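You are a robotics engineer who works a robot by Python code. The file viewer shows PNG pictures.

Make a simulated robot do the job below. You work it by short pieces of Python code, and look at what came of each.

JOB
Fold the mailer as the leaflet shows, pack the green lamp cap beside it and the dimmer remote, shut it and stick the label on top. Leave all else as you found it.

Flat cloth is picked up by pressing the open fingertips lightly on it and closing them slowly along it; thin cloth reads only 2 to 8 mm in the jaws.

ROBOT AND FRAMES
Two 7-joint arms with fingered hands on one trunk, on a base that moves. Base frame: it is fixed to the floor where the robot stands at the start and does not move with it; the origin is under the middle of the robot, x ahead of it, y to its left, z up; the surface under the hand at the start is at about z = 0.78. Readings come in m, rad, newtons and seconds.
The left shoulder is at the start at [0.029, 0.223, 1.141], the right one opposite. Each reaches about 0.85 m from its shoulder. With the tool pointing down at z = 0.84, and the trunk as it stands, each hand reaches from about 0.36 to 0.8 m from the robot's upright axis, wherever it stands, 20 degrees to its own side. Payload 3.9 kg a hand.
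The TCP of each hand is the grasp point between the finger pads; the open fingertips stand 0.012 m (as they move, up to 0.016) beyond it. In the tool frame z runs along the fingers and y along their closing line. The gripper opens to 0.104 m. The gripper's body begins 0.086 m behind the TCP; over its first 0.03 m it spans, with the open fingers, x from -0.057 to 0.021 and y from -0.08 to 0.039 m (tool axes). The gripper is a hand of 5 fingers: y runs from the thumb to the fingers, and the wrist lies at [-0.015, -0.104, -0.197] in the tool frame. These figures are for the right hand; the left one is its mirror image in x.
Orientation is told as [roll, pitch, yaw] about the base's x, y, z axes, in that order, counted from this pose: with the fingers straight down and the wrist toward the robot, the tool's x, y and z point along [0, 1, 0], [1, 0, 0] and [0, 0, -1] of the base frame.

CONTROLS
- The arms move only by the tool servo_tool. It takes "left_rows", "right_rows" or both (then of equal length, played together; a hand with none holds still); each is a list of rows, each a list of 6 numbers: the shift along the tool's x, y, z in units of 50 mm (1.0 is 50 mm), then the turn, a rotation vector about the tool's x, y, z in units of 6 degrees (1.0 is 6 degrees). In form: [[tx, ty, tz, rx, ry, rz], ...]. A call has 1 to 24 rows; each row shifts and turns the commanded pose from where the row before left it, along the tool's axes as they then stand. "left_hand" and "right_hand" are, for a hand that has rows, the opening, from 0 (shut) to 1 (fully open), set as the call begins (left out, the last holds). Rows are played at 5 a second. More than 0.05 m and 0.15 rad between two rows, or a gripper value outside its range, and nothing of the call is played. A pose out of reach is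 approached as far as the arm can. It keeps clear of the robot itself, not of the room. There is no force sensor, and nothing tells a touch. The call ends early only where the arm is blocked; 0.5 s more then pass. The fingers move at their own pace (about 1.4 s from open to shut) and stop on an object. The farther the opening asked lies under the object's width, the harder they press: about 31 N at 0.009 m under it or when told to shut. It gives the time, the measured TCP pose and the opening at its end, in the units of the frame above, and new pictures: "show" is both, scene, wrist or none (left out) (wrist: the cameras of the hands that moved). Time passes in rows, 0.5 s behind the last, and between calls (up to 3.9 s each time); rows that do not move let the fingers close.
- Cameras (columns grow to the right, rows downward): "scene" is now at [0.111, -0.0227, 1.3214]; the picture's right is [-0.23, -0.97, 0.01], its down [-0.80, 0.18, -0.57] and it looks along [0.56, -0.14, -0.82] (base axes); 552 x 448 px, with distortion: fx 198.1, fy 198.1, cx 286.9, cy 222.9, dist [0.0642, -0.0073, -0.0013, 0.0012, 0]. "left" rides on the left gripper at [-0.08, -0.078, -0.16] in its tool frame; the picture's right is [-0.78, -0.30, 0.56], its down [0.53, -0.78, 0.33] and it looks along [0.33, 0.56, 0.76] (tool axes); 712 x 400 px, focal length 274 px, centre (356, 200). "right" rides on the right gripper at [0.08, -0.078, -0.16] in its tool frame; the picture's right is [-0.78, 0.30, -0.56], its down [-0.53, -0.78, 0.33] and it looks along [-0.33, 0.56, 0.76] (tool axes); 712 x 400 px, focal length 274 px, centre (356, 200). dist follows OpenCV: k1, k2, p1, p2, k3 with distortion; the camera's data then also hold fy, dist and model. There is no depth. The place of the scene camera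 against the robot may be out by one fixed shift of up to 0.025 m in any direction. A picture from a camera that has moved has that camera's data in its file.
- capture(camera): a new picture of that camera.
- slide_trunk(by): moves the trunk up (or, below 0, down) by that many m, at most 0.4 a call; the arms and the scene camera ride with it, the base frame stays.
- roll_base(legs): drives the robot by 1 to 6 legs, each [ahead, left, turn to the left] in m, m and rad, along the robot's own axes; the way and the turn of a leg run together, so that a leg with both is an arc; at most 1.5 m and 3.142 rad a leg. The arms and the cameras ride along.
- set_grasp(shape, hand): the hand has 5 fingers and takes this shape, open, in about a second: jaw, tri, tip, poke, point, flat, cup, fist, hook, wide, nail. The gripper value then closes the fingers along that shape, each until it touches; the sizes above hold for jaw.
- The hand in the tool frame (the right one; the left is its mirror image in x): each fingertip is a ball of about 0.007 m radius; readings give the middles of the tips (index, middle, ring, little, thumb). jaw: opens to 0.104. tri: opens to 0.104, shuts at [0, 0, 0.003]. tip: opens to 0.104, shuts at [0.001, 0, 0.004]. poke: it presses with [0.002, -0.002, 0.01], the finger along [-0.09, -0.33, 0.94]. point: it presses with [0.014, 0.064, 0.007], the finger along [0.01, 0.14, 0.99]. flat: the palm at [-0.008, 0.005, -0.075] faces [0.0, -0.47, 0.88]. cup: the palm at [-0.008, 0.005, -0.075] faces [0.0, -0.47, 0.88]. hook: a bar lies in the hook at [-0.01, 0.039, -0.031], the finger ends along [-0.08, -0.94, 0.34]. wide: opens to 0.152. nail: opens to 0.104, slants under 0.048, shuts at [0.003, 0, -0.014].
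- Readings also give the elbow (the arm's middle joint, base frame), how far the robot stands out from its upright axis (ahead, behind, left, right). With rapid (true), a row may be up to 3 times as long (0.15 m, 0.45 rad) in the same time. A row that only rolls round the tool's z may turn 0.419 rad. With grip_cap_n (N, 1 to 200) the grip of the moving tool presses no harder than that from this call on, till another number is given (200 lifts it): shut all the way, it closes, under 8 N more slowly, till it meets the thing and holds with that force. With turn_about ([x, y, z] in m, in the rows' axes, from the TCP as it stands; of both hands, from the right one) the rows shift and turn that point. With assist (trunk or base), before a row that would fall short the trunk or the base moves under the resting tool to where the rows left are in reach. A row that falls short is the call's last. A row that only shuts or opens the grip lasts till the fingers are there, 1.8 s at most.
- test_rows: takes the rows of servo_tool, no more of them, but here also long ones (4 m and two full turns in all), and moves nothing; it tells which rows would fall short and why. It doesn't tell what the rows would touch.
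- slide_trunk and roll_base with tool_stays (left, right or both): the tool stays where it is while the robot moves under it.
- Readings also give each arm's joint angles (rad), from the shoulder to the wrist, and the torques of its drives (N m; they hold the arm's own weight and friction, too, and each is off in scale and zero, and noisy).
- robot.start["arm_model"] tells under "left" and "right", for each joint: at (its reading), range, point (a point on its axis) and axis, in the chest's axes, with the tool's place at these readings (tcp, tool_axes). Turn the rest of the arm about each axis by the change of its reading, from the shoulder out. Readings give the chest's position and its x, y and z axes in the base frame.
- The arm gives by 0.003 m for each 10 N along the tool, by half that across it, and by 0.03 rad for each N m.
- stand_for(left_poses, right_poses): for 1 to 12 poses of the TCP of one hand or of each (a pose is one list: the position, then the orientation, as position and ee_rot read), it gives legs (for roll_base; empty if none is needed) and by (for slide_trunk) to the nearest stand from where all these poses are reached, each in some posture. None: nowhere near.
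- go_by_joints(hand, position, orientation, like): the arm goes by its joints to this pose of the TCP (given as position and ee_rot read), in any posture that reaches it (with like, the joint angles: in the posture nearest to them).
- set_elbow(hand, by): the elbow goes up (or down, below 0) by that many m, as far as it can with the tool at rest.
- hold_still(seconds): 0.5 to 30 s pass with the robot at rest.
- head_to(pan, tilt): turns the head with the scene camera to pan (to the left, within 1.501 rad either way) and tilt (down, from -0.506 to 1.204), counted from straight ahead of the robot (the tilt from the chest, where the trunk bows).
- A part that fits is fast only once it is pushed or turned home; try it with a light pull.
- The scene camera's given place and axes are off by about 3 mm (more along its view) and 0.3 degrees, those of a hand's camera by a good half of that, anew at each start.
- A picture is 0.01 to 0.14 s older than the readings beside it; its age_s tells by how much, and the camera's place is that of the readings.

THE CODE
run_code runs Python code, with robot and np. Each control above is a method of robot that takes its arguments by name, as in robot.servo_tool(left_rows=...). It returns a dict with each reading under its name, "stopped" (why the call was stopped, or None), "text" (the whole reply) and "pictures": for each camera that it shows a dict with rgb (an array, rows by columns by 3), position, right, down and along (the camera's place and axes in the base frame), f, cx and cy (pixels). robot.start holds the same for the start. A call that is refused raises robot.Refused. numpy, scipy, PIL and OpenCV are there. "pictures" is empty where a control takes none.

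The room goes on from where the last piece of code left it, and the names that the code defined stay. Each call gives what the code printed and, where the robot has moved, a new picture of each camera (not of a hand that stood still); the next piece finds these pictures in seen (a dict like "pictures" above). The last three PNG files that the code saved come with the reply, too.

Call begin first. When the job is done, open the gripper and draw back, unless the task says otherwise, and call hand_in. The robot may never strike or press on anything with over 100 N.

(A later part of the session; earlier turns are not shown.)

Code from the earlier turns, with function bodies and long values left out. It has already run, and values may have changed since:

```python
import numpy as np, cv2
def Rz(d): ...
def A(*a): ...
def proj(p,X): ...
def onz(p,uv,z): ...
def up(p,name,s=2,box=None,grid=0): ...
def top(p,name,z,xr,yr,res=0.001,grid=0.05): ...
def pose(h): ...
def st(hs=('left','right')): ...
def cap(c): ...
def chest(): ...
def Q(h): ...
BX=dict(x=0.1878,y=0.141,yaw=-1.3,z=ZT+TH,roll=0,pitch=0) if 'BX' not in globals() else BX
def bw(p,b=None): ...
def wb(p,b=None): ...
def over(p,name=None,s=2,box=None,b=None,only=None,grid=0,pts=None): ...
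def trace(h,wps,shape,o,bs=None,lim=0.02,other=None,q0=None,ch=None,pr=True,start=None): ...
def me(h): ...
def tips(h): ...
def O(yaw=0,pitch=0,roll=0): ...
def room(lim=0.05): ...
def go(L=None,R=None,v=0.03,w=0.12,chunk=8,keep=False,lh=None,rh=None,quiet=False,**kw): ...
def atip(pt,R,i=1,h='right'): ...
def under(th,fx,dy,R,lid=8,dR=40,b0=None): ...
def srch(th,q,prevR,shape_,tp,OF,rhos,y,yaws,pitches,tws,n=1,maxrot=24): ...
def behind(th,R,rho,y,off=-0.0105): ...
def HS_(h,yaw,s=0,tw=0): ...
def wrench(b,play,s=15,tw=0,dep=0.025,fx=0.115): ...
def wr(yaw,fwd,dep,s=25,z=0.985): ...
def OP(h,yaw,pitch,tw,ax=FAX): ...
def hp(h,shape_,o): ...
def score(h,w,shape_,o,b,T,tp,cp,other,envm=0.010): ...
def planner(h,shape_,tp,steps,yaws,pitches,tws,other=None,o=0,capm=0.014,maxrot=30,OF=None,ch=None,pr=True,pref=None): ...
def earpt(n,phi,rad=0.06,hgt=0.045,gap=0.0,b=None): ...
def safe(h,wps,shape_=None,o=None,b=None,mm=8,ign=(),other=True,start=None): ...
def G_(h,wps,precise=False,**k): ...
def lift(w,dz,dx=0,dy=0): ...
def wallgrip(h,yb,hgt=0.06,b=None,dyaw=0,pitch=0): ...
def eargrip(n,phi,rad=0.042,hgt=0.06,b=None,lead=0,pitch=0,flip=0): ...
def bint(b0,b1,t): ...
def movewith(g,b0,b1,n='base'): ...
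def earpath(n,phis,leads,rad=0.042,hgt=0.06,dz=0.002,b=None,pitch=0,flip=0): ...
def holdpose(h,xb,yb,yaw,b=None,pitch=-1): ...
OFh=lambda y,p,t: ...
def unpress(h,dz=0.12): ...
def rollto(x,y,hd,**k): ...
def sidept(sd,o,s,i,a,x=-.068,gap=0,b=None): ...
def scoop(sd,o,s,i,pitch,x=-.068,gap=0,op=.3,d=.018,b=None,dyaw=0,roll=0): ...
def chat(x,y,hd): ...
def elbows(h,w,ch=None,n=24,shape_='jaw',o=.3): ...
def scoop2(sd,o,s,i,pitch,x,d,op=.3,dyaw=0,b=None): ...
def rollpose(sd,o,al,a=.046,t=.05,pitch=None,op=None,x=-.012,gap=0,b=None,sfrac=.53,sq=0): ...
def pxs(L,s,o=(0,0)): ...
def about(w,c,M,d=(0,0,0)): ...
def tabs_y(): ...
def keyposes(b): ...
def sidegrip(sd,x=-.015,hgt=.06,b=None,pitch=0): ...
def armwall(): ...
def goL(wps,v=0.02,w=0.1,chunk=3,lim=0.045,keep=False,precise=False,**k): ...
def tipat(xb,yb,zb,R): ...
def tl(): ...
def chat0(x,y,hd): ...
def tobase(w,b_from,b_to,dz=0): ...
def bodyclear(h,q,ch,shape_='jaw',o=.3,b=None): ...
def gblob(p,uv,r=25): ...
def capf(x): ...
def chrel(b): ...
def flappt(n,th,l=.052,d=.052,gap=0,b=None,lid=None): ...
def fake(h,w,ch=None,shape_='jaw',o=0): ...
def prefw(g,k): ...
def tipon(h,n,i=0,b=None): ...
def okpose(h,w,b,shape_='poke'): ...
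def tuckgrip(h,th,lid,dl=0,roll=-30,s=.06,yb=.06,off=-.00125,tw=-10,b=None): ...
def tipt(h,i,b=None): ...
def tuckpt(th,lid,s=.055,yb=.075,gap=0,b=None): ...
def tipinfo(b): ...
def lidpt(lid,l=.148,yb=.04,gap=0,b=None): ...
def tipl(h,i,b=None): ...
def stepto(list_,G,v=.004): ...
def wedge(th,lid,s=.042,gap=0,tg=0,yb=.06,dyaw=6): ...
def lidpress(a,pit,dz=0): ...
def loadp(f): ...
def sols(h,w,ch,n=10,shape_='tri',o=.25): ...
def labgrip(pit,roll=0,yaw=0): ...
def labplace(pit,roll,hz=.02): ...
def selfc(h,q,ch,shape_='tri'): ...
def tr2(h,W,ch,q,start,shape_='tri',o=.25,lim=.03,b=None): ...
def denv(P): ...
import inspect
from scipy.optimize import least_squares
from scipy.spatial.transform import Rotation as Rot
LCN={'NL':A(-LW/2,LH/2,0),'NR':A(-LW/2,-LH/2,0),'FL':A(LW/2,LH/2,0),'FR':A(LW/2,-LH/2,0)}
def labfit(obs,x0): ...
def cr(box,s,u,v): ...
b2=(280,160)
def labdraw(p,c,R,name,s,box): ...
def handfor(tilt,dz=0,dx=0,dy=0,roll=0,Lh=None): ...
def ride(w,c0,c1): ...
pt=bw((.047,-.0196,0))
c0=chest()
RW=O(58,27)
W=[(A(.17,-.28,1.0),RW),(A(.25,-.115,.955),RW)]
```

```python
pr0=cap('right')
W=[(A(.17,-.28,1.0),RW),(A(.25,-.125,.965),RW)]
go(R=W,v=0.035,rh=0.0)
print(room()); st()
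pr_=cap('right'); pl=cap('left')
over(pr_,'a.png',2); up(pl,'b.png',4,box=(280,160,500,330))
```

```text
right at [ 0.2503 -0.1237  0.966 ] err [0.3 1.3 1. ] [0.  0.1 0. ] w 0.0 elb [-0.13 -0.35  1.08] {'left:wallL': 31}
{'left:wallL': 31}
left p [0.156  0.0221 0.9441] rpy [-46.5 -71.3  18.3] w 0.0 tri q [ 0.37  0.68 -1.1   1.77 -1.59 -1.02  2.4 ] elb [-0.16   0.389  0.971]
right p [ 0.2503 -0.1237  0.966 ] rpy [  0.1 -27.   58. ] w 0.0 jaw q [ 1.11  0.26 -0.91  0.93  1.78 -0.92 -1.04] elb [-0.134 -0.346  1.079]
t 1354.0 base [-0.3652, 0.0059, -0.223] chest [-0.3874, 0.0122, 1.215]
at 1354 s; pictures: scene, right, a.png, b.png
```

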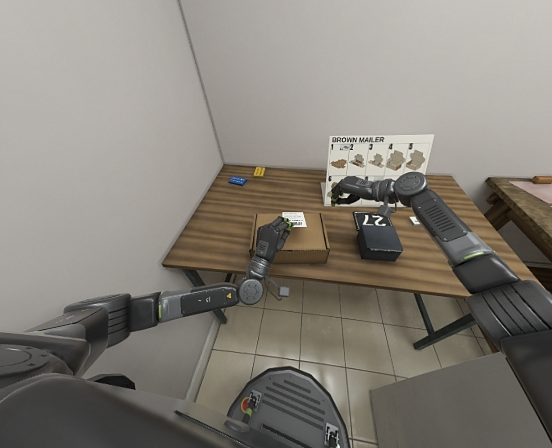

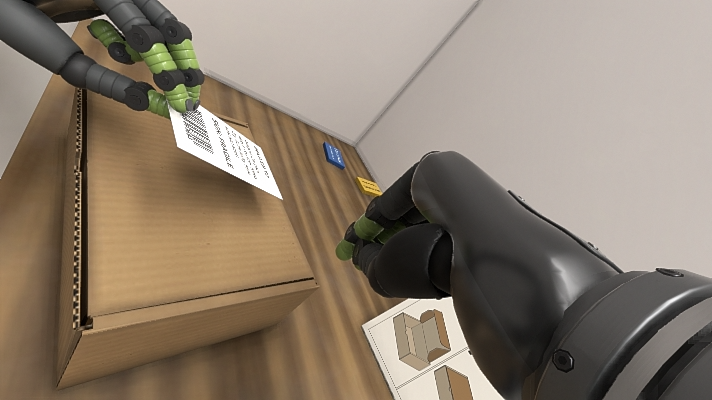

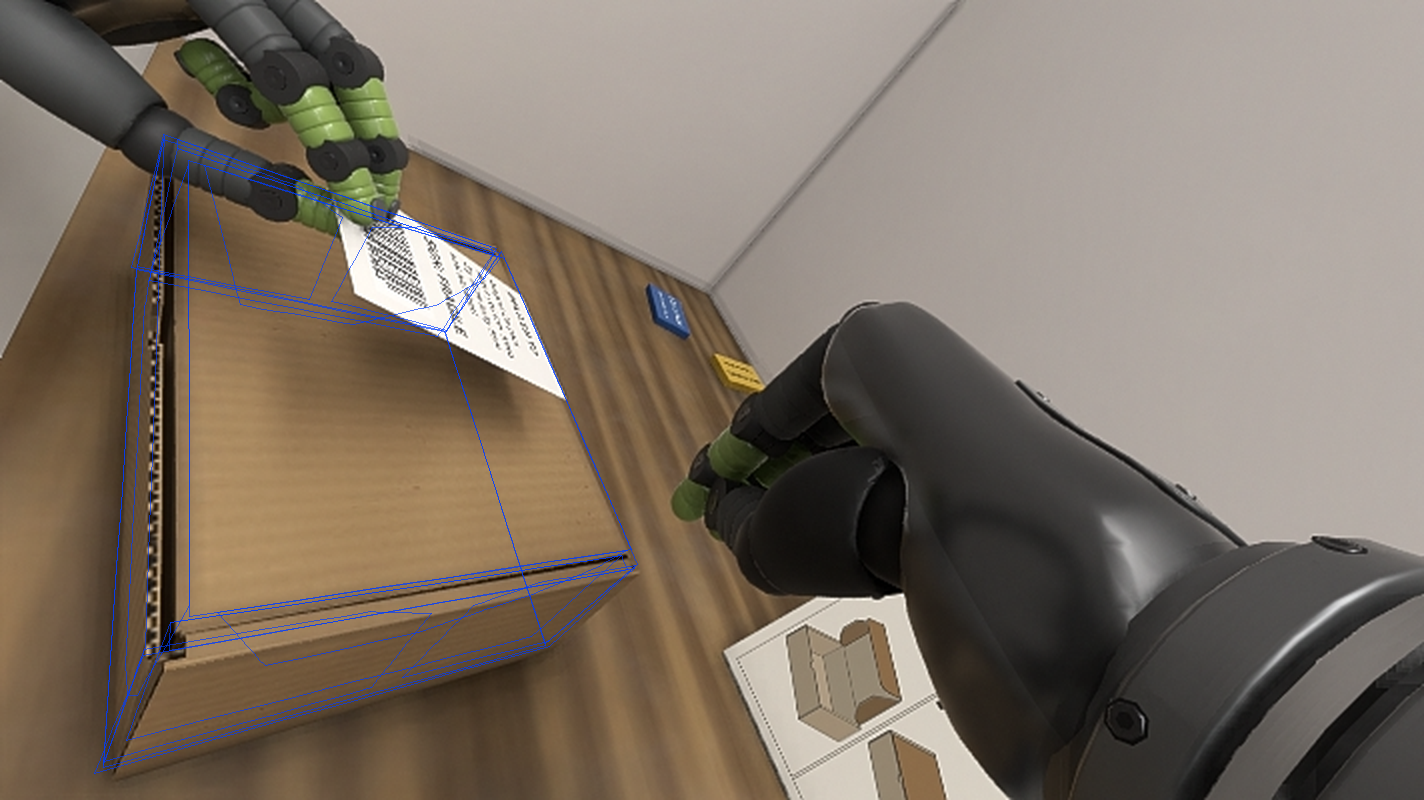

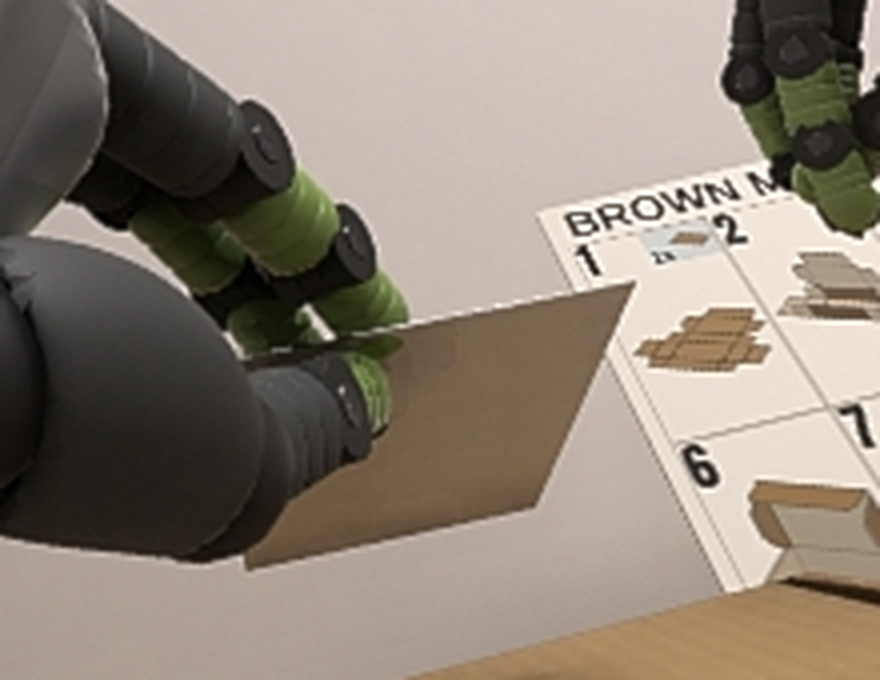

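```python
up(pr_,'a.png',4,box=(40,40,340,400))
up(pr0,'b.png',6,box=(180,50,340,220))
up(pl,'c.png',3,box=(200,210,712,400))
```

```text
at 1354 s; pictures: a.png, b.png, c.png
```

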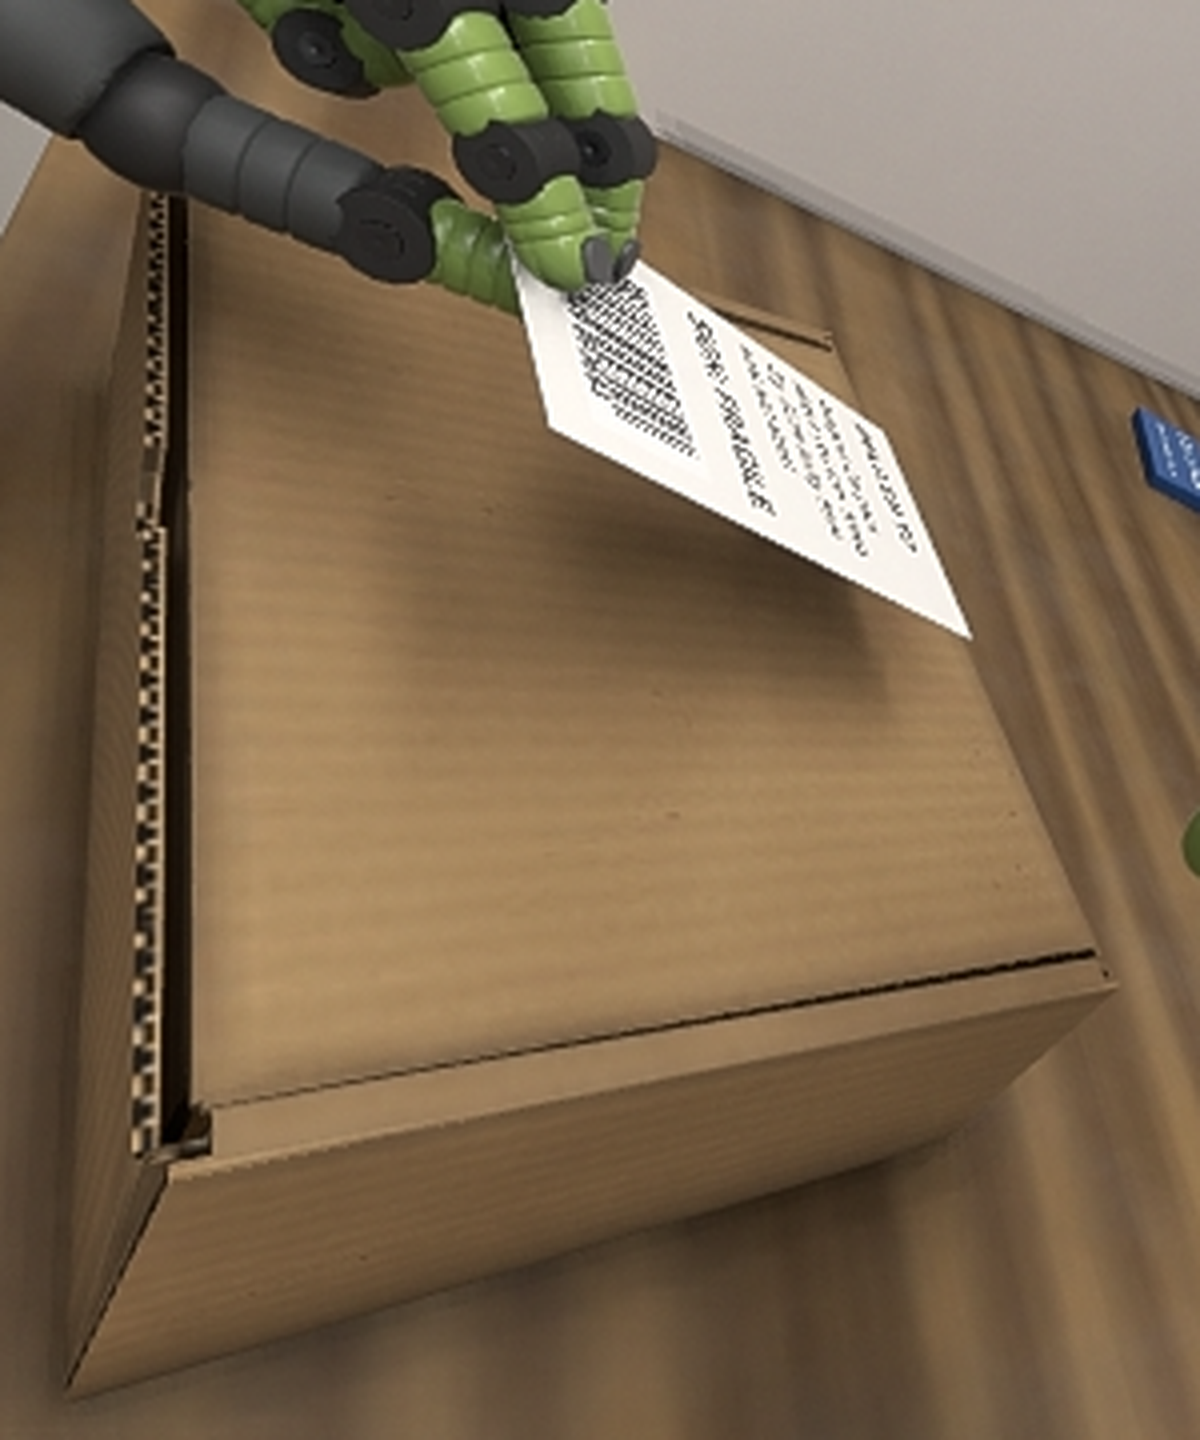

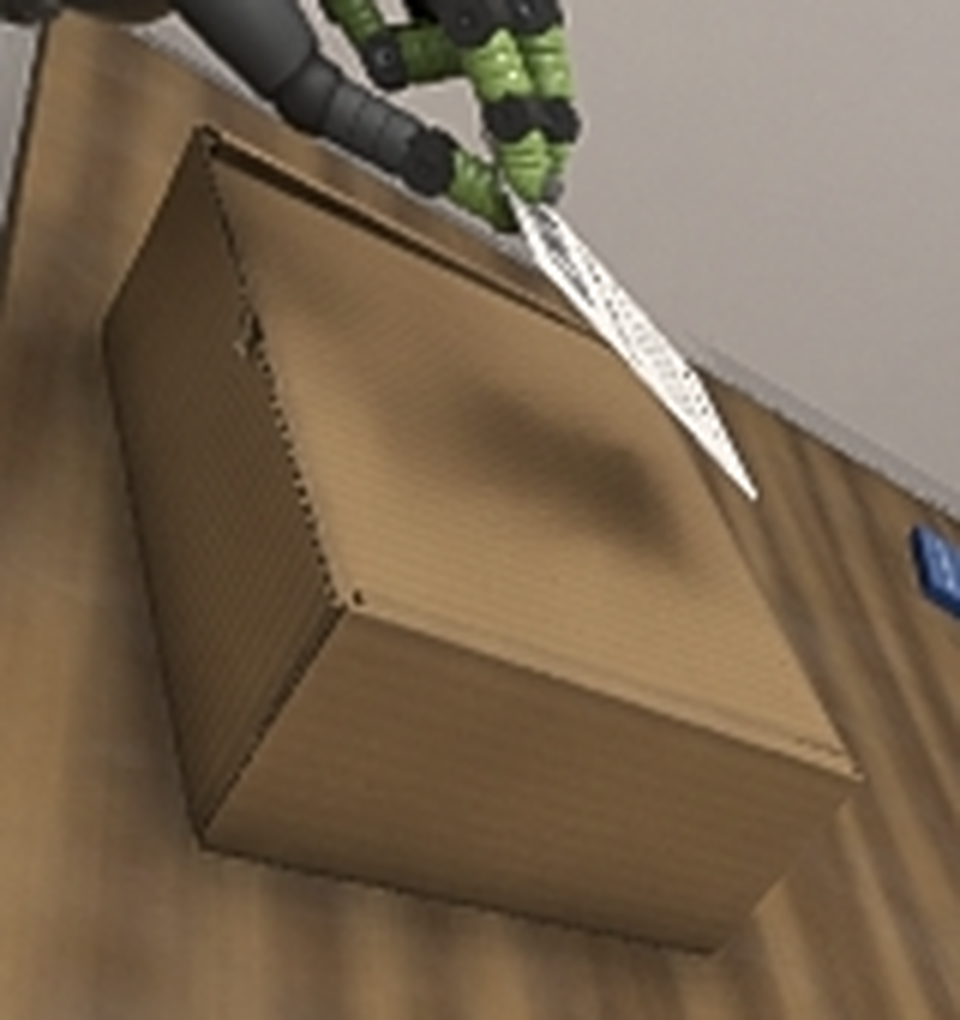

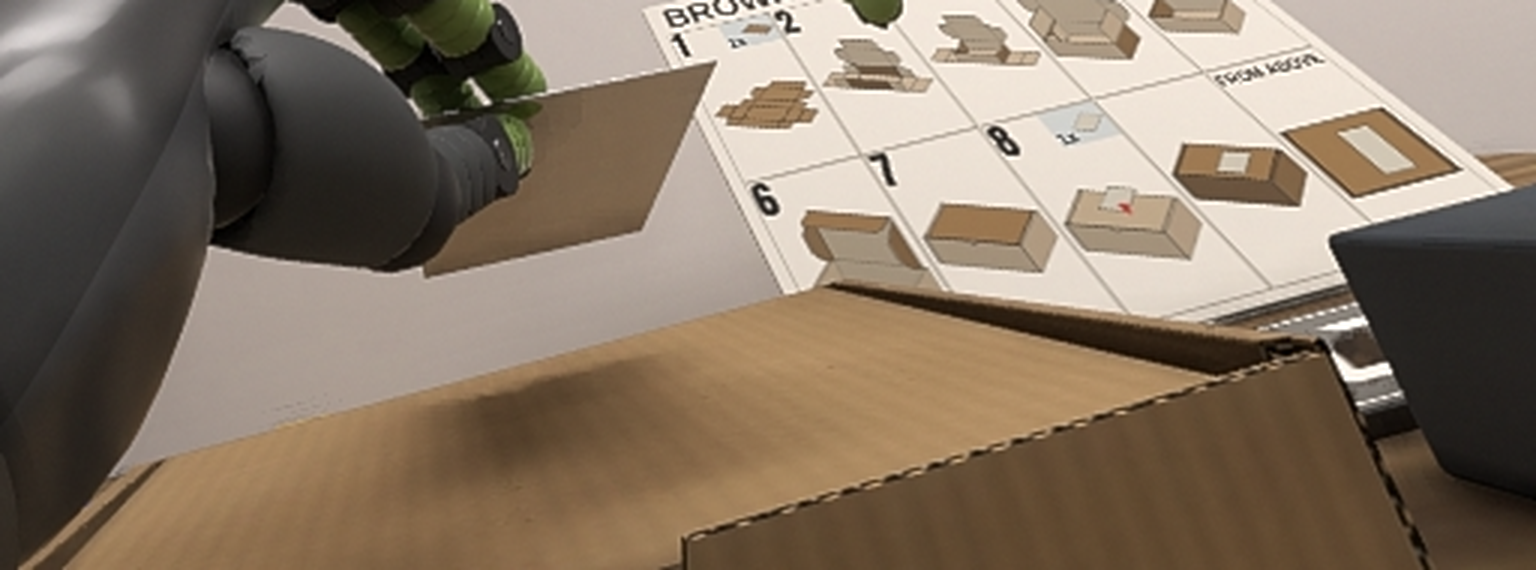

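```python
c1_=lambda u,v:cr((40,40),4,u,v); c2_=lambda u,v:cr((180,50),6,u,v); c3_=lambda u,v:cr((200,210),3,u,v)
bobs=[(pr_,(-1,-1,1),c1_(170,1180)),(pr_,(-1,-1,0),c1_(70,1395)),(pr_,(1,-1,1),c1_(1118,988)),(pr_,(1,1,1),c1_(830,333)),
 (pr0,(-1,-1,1),c2_(347,610)),(pr0,(-1,-1,0),c2_(202,848)),(pr0,(1,-1,1),c2_(863,777)),(pr0,(1,-1,0),c2_(712,952)),(pr0,(-1,1,1),c2_(203,125)),(pr0,(-1,1,0),c2_(103,333)),
 (pl,(-1,-1,1),c3_(1322,340)),(pl,(1,-1,1),c3_(832,283))]
def bpt(x,s):
    c,s_=np.cos(np.radians(x[2])),np.sin(np.radians(x[2])); l=A(s[0]*x[3],s[1]*x[4],0)
    return A(x[0]+c*l[0]-s_*l[1],x[1]+s_*l[0]+c*l[1],x[6]+s[2]*x[5])
def bfit(bobs):
    f=lambda x:np.concatenate([np.ravel(proj(p,bpt(x,s)))-np.array(uv) for p,s,uv in bobs])
    s=least_squares(f,[.2,.027,4.7,.086,.1345,.094,.7805],x_scale=[.001,.001,1,.001,.001,.001,.001]); print(s.x.round(4),s.fun.round(1)); return s.x
xb=bfit(bobs)
obs=[(pr_,'NR',c1_(548,426)),(pr_,'FR',c1_(972,639)),(pr_,'FL',c1_(885,430)),(pl,'NR',cr(b2,4,635,282)),(pl,'FR',cr(b2,4,535,506)),(pl,'FL',cr(b2,4,247,571))]
Lc,LR=labfit(obs,[.2,.0,.92,5,20,0])
print({k:wb(Lc+LR@v).round(4) for k,v in LCN.items()})
print('tips in label',((tips('left')-Lc)@LR).round(4))
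print(BX)
for k,uv in (('lidFR',(193,1108)),('lidBR',(1093,950))):
    print(k,wb(onz(pr_,c1_(*uv),.870 if k=='lidFR' else .873)).round(4))
```

```text
[0.2023 0.0261 5.9088 0.0882 0.133  0.0866 0.7841] [ 2.3 -3.8  0.3 -0.1  1.4 -3.8  0.1 -0.2  0.3  0.  -0.4 -0.2 -0.   0.3  1.   0.1 -0.7  0.6 -1.4  0.2  3.8  0.7  4.6 -0. ]
fit [0.2024 0.0115 0.9279] [ 6.2 19.5  1.6] res [ 0.1 -2.   1.4 -1.1  1.  -0.5  1.9  0.7  1.   1.4 -0.4  1. ]
{'NL': array([-0.0539,  0.0214,  0.1652]), 'NR': array([-0.0526, -0.0552,  0.1632]), 'FL': array([0.0547, 0.0242, 0.1267]), 'FR': array([ 0.0559, -0.0524,  0.1247])}
tips in label [[-0.0499  0.0073  0.0045]
 [-0.0399  0.0229  0.005 ]
 [-0.0879  0.0728 -0.0104]
 [-0.0835  0.0849 -0.0138]
 [-0.0449  0.0158 -0.0061]]
{'x': 0.2001, 'y': 0.0268, 'yaw': 4.7, 'z': 0.783, 'roll': 0, 'pitch': 0, 'F': 88.8, 'B': 86.7, 'lid': 94.5, 'oR': 90, 'dR': 98, 'tuck': 86, 'eFR': 90, 'eBR': 90, 'eFL': 90, 'sR': 90, 'iR': 90, 'eBL': 90, 'oL': 90, 'sL': 90, 'iL': 90, 'dL': 97.3}
lidFR [[-0.0819 -0.1277  0.087 ]]
lidBR [[ 0.084  -0.1255  0.09  ]]
at 1354 s; pictures: none, as the robot has not moved
```

```python
xb2=bfit(bobs[:10])
def bfit3(bobs,fix):
    f=lambda x:np.concatenate([np.ravel(proj(p,bpt(np.r_[x,fix],s)))-np.array(uv) for p,s,uv in bobs])
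    s=least_squares(f,[.2,.027,4.7],x_scale=[.001,.001,1]); print(s.x.round(4),s.fun.round(1)); return s.x
bfit3(bobs[:4],xb2[3:]); bfit3(bobs[4:10],xb2[3:])
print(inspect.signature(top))
top(pr_,'a.png',.872,(.09,.31),(-.13,.18),res=.0003,grid=.02)
```

```text
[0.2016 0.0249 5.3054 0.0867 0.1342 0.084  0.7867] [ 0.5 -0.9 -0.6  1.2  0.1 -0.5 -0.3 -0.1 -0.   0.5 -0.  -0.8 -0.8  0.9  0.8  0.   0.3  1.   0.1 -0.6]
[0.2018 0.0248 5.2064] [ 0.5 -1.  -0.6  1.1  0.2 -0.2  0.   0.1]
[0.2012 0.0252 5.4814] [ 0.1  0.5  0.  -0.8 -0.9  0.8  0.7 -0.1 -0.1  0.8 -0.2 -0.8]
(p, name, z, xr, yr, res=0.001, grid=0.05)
at 1354 s; pictures: a.png
```

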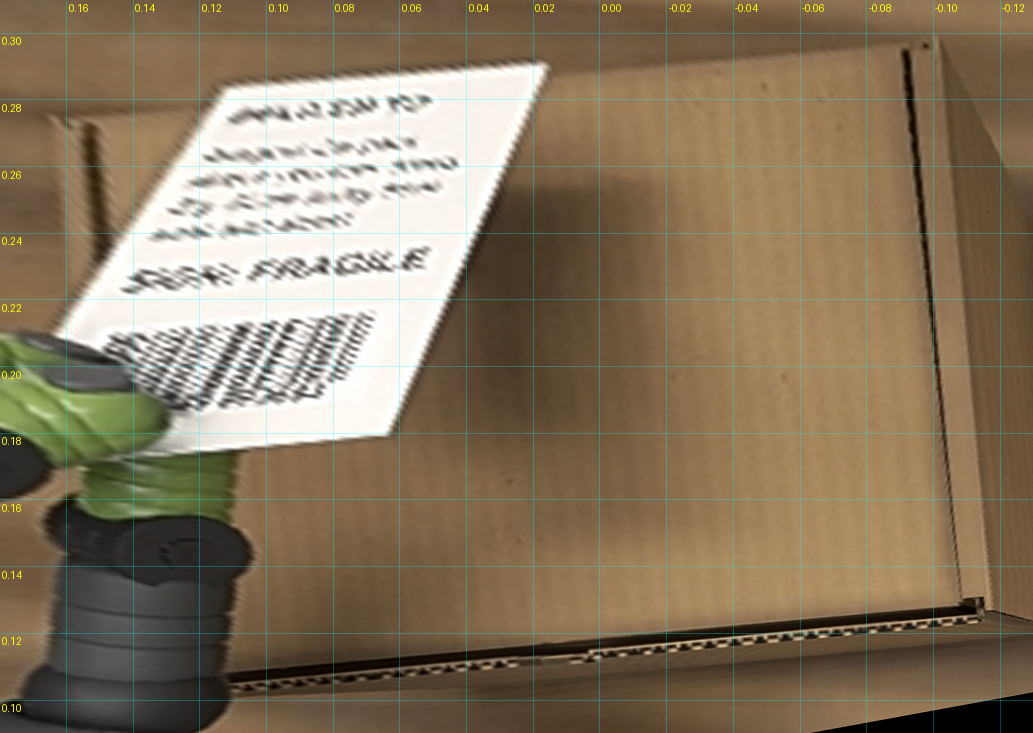

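```python
BX.update(x=.2015,y=.025,yaw=5.3)
gp,gR=pose('left'); Lh=(gR.T@(Lc-gp), gR.T@LR)
w=handfor(22,dz=.010)
print(tr2('left',[w],chest(),Q('left'),pose('left'),'tri',0.0))
goL([w],v=0.008,w=0.04,chunk=3,precise=True)
pr_=cap('right'); pl=cap('left')
def tgt(z=.8712):
    R=Rot.from_euler('Z',BX['yaw'],degrees=True).as_matrix(); c=bw((0,-.0196,0)).copy(); c[2]=z; return c,R
labdraw(pr_,*tgt(),'a.png',5,(60,60,330,330)); up(pl,'b.png',4,box=(280,160,520,350))
```

```text
0 [0.162 0.017 0.921] e 0.000 m 0.53 [ 0.4  0.6 -1.1  1.7 -1.6 -1.   2.5] {'F:thumb': 22, 'lid:thumb': 26, 'tuck:thumb': 27}
      (0.123, array([-0.16,  0.37,  0.96]))
[ 0.3782  0.6377 -1.1137  1.6777 -1.6038 -1.0264  2.4756]
elbow lowered [-0.21  0.36  0.93] 54
left at [0.1579 0.0157 0.9295] err [-2.5 -2.8  2.5] [-0.1  0.1 -0.3] w 0.0 elb [-0.21  0.36  0.93] 
left at [0.1611 0.0167 0.9215] err [-0.7 -0.6  0.3] elb [-0.21  0.36  0.93] wall 63 {}
at 1358 s; pictures: scene, left, a.png, b.png
```

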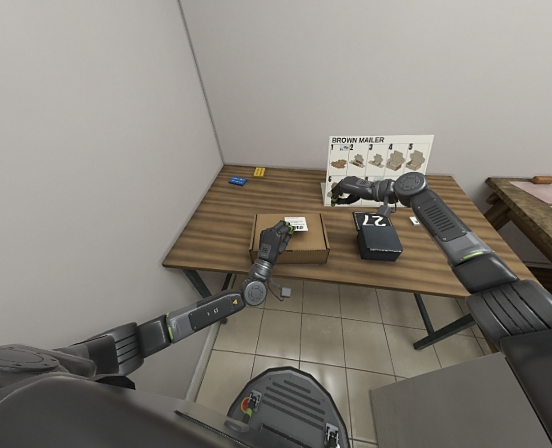

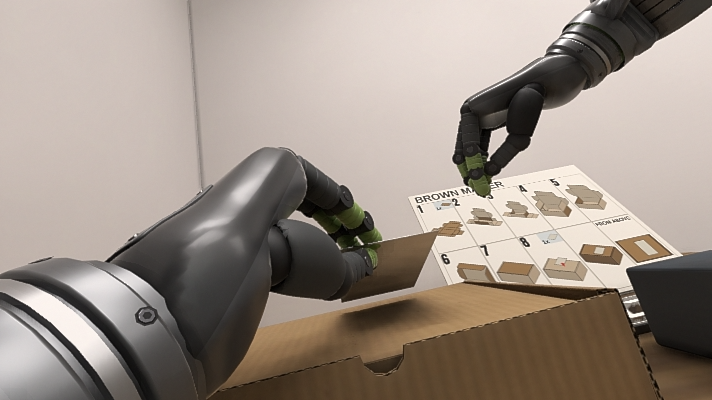

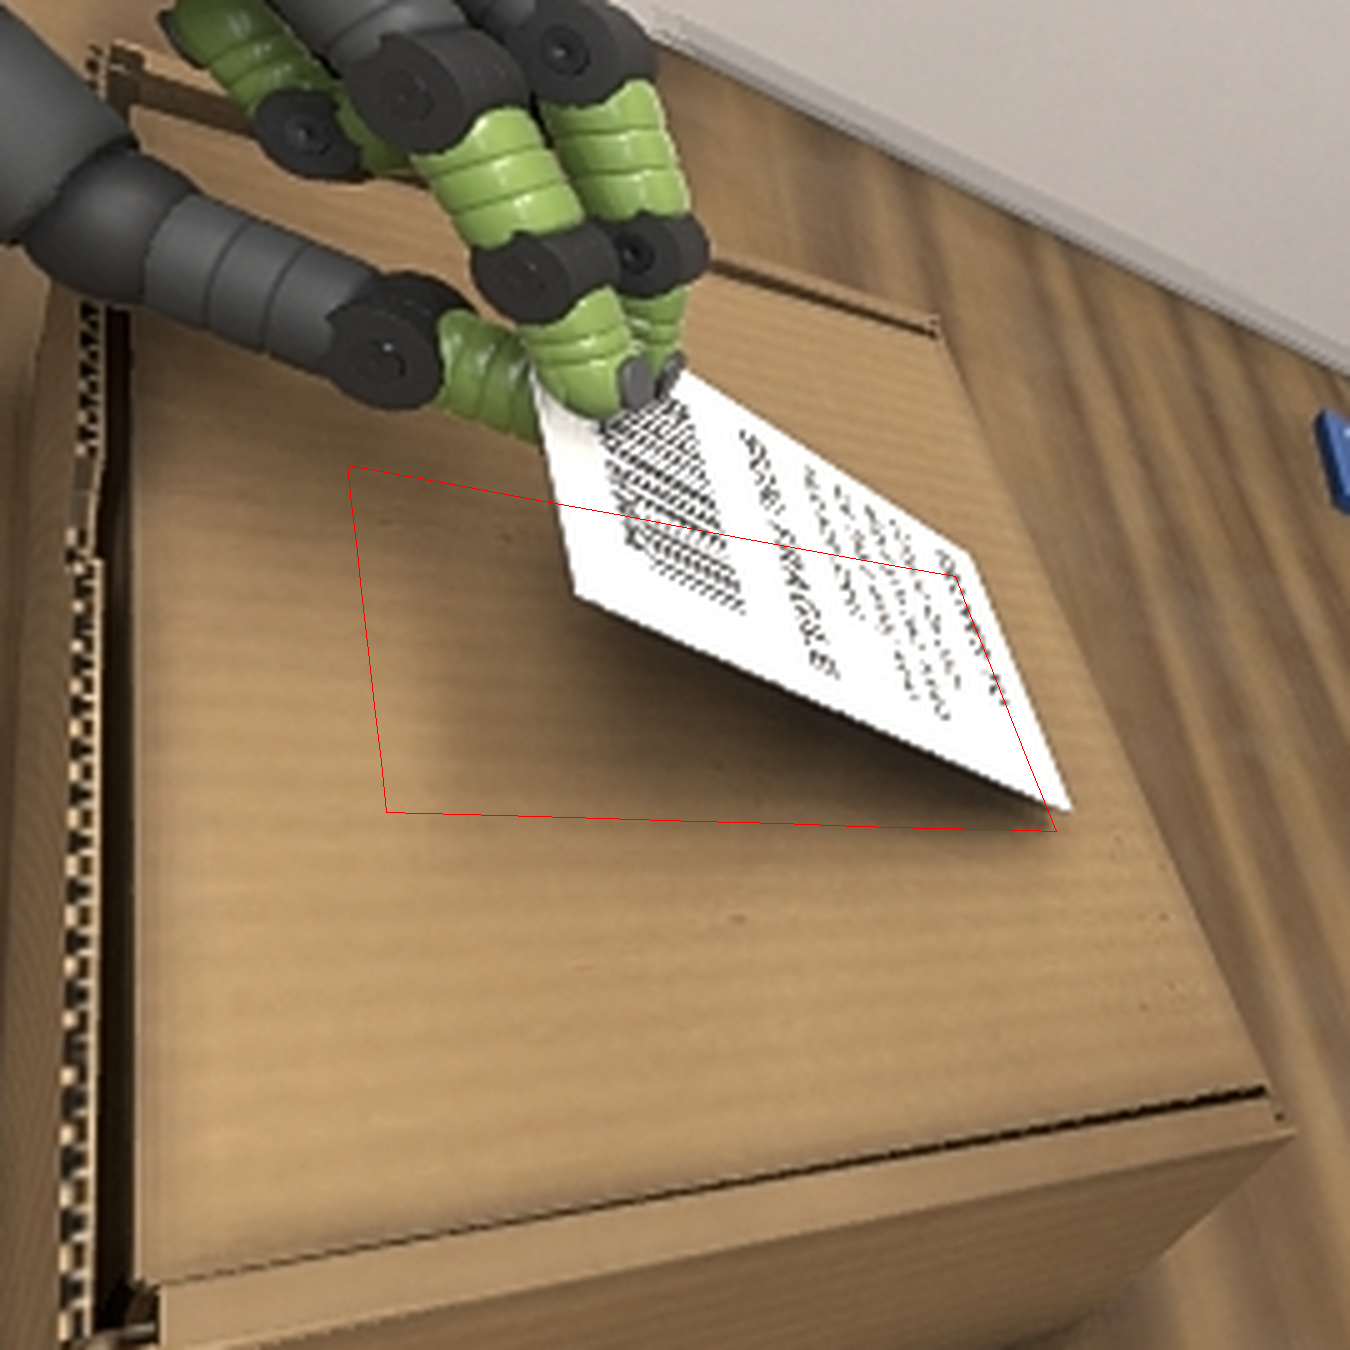

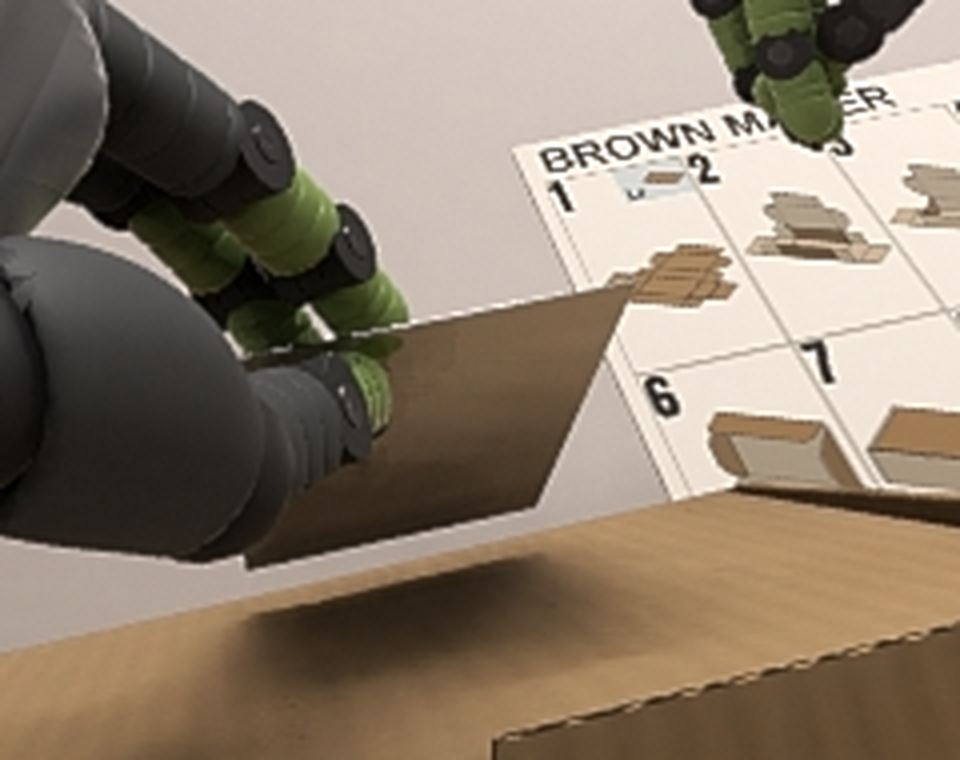

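```python
w=handfor(22,dz=.002,dy=.002,dx=.001)
goL([w],v=0.004,w=0.04,chunk=3,precise=True)
pr_=cap('right'); pl=cap('left')
labdraw(pr_,*tgt(),'a.png',5,(60,60,330,330)); up(pl,'b.png',4,box=(280,160,520,350))
```

```text
left at [0.1632 0.0187 0.9116] err [ 0.6 -0.6 -1.6] elb [-0.2   0.35  0.93] wall 63 {}
at 1359 s; pictures: scene, left, a.png, b.png
```

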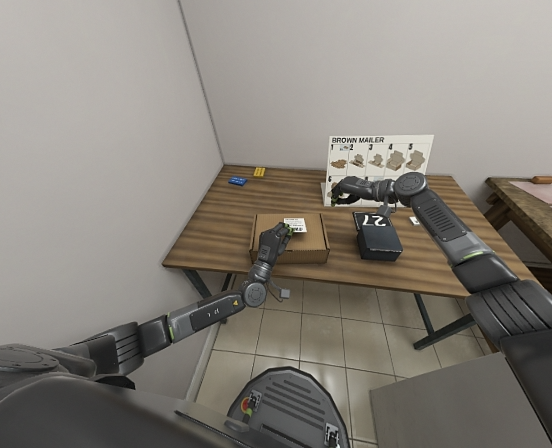

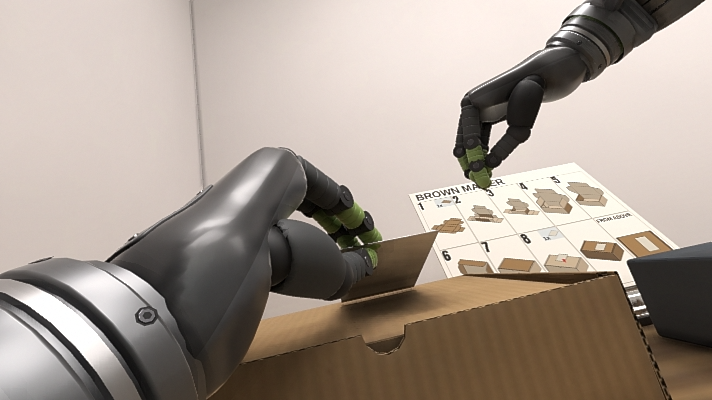

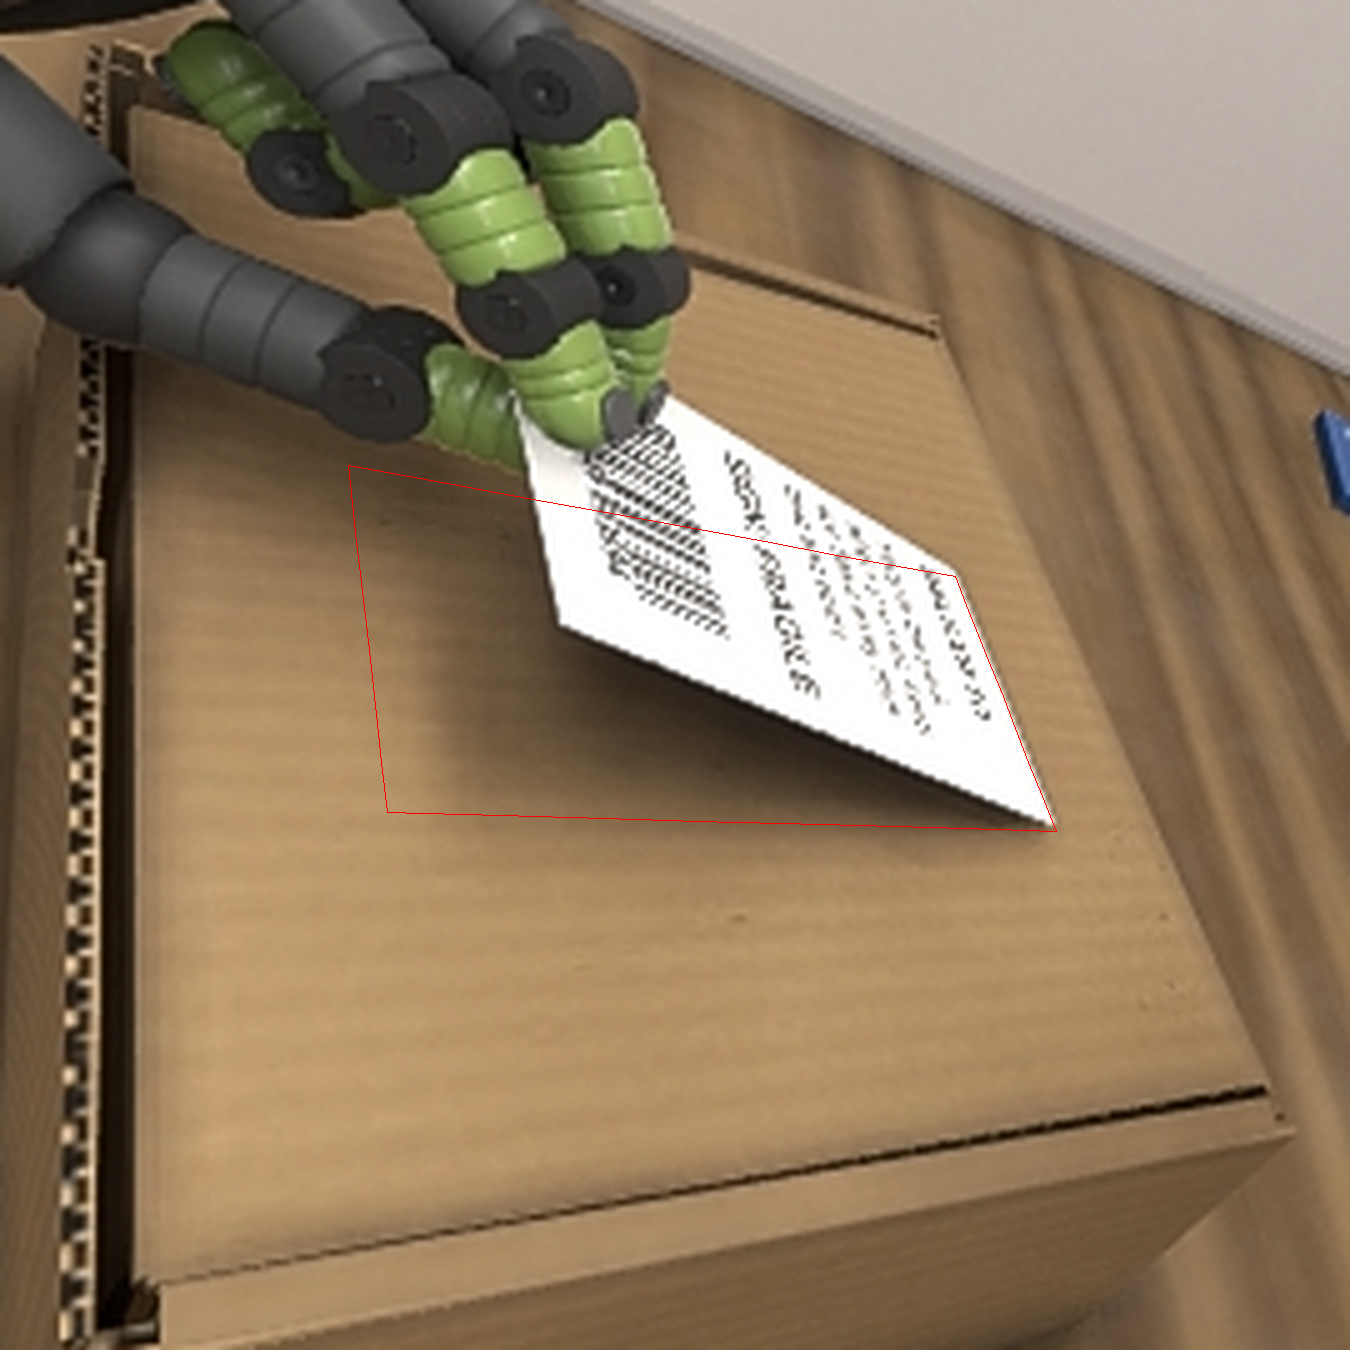

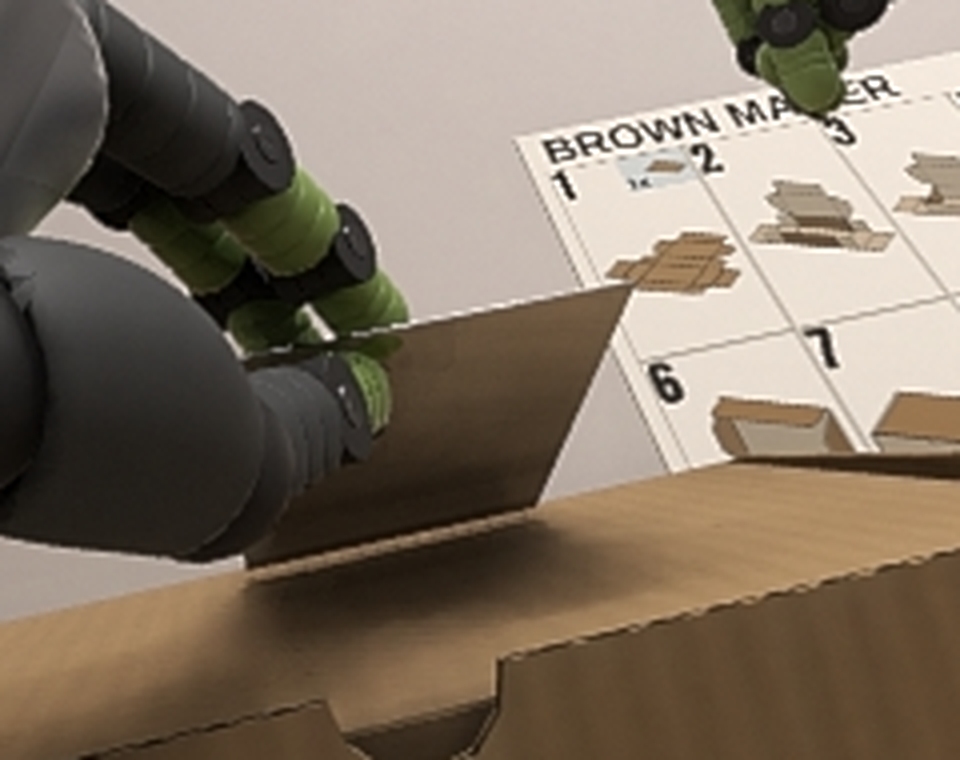

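```python
ZL=0.8675
w1=handfor(22,dy=.002,dx=.001)
w2=(handfor(17,dy=.002,dx=.001)[0],handfor(24)[1])
print(w1[0],w2[0])
print(tr2('left',[w1,w2],chest(),Q('left'),pose('left'),'tri',0.0))
goL([w1,w2],v=0.003,w=0.02,chunk=6)
pr_=cap('right'); pl=cap('left')
labdraw(pr_,*tgt(.867),'a.png',5,(60,60,330,330)); up(pl,'b.png',3,box=(200,160,560,400))
```

```text
[0.1626 0.0193 0.9067] [0.1596 0.0191 0.8981]
0 [0.163 0.019 0.907] e 0.000 m 0.43 [ 0.2  0.5 -0.8  1.6 -1.8 -0.8  2.6] {'F:palm': 21, 'F:wrist': 29, 'F:thumb': 8, 'lid:palm': 29, 'lid:curl': 24, 'lid:thumb': 12, 'tuck:palm': 29, 'tuck:thumb': 13}
      (0.1, array([-0.21,  0.35,  0.93]))
0 [0.16  0.019 0.898] e 0.000 m 0.44 [ 0.2  0.5 -0.8  1.6 -1.8 -0.8  2.6] {'F:palm': 18, 'F:thumb': 1, 'lid:fing': 23, 'lid:palm': 26, 'lid:curl': 15, 'lid:thumb': 7, 'tuck:palm': 26, 'tuck:thumb': 8}
      (0.096, array([-0.21,  0.35,  0.93]))
[ 0.1726  0.5135 -0.8214  1.6261 -1.8219 -0.8244  2.5612]
left at [0.1593 0.02   0.9001] err [-0.3  0.9  2. ] elb [-0.21  0.35  0.93] wall 66 {}
at 1361 s; pictures: scene, left, a.png, b.png
```

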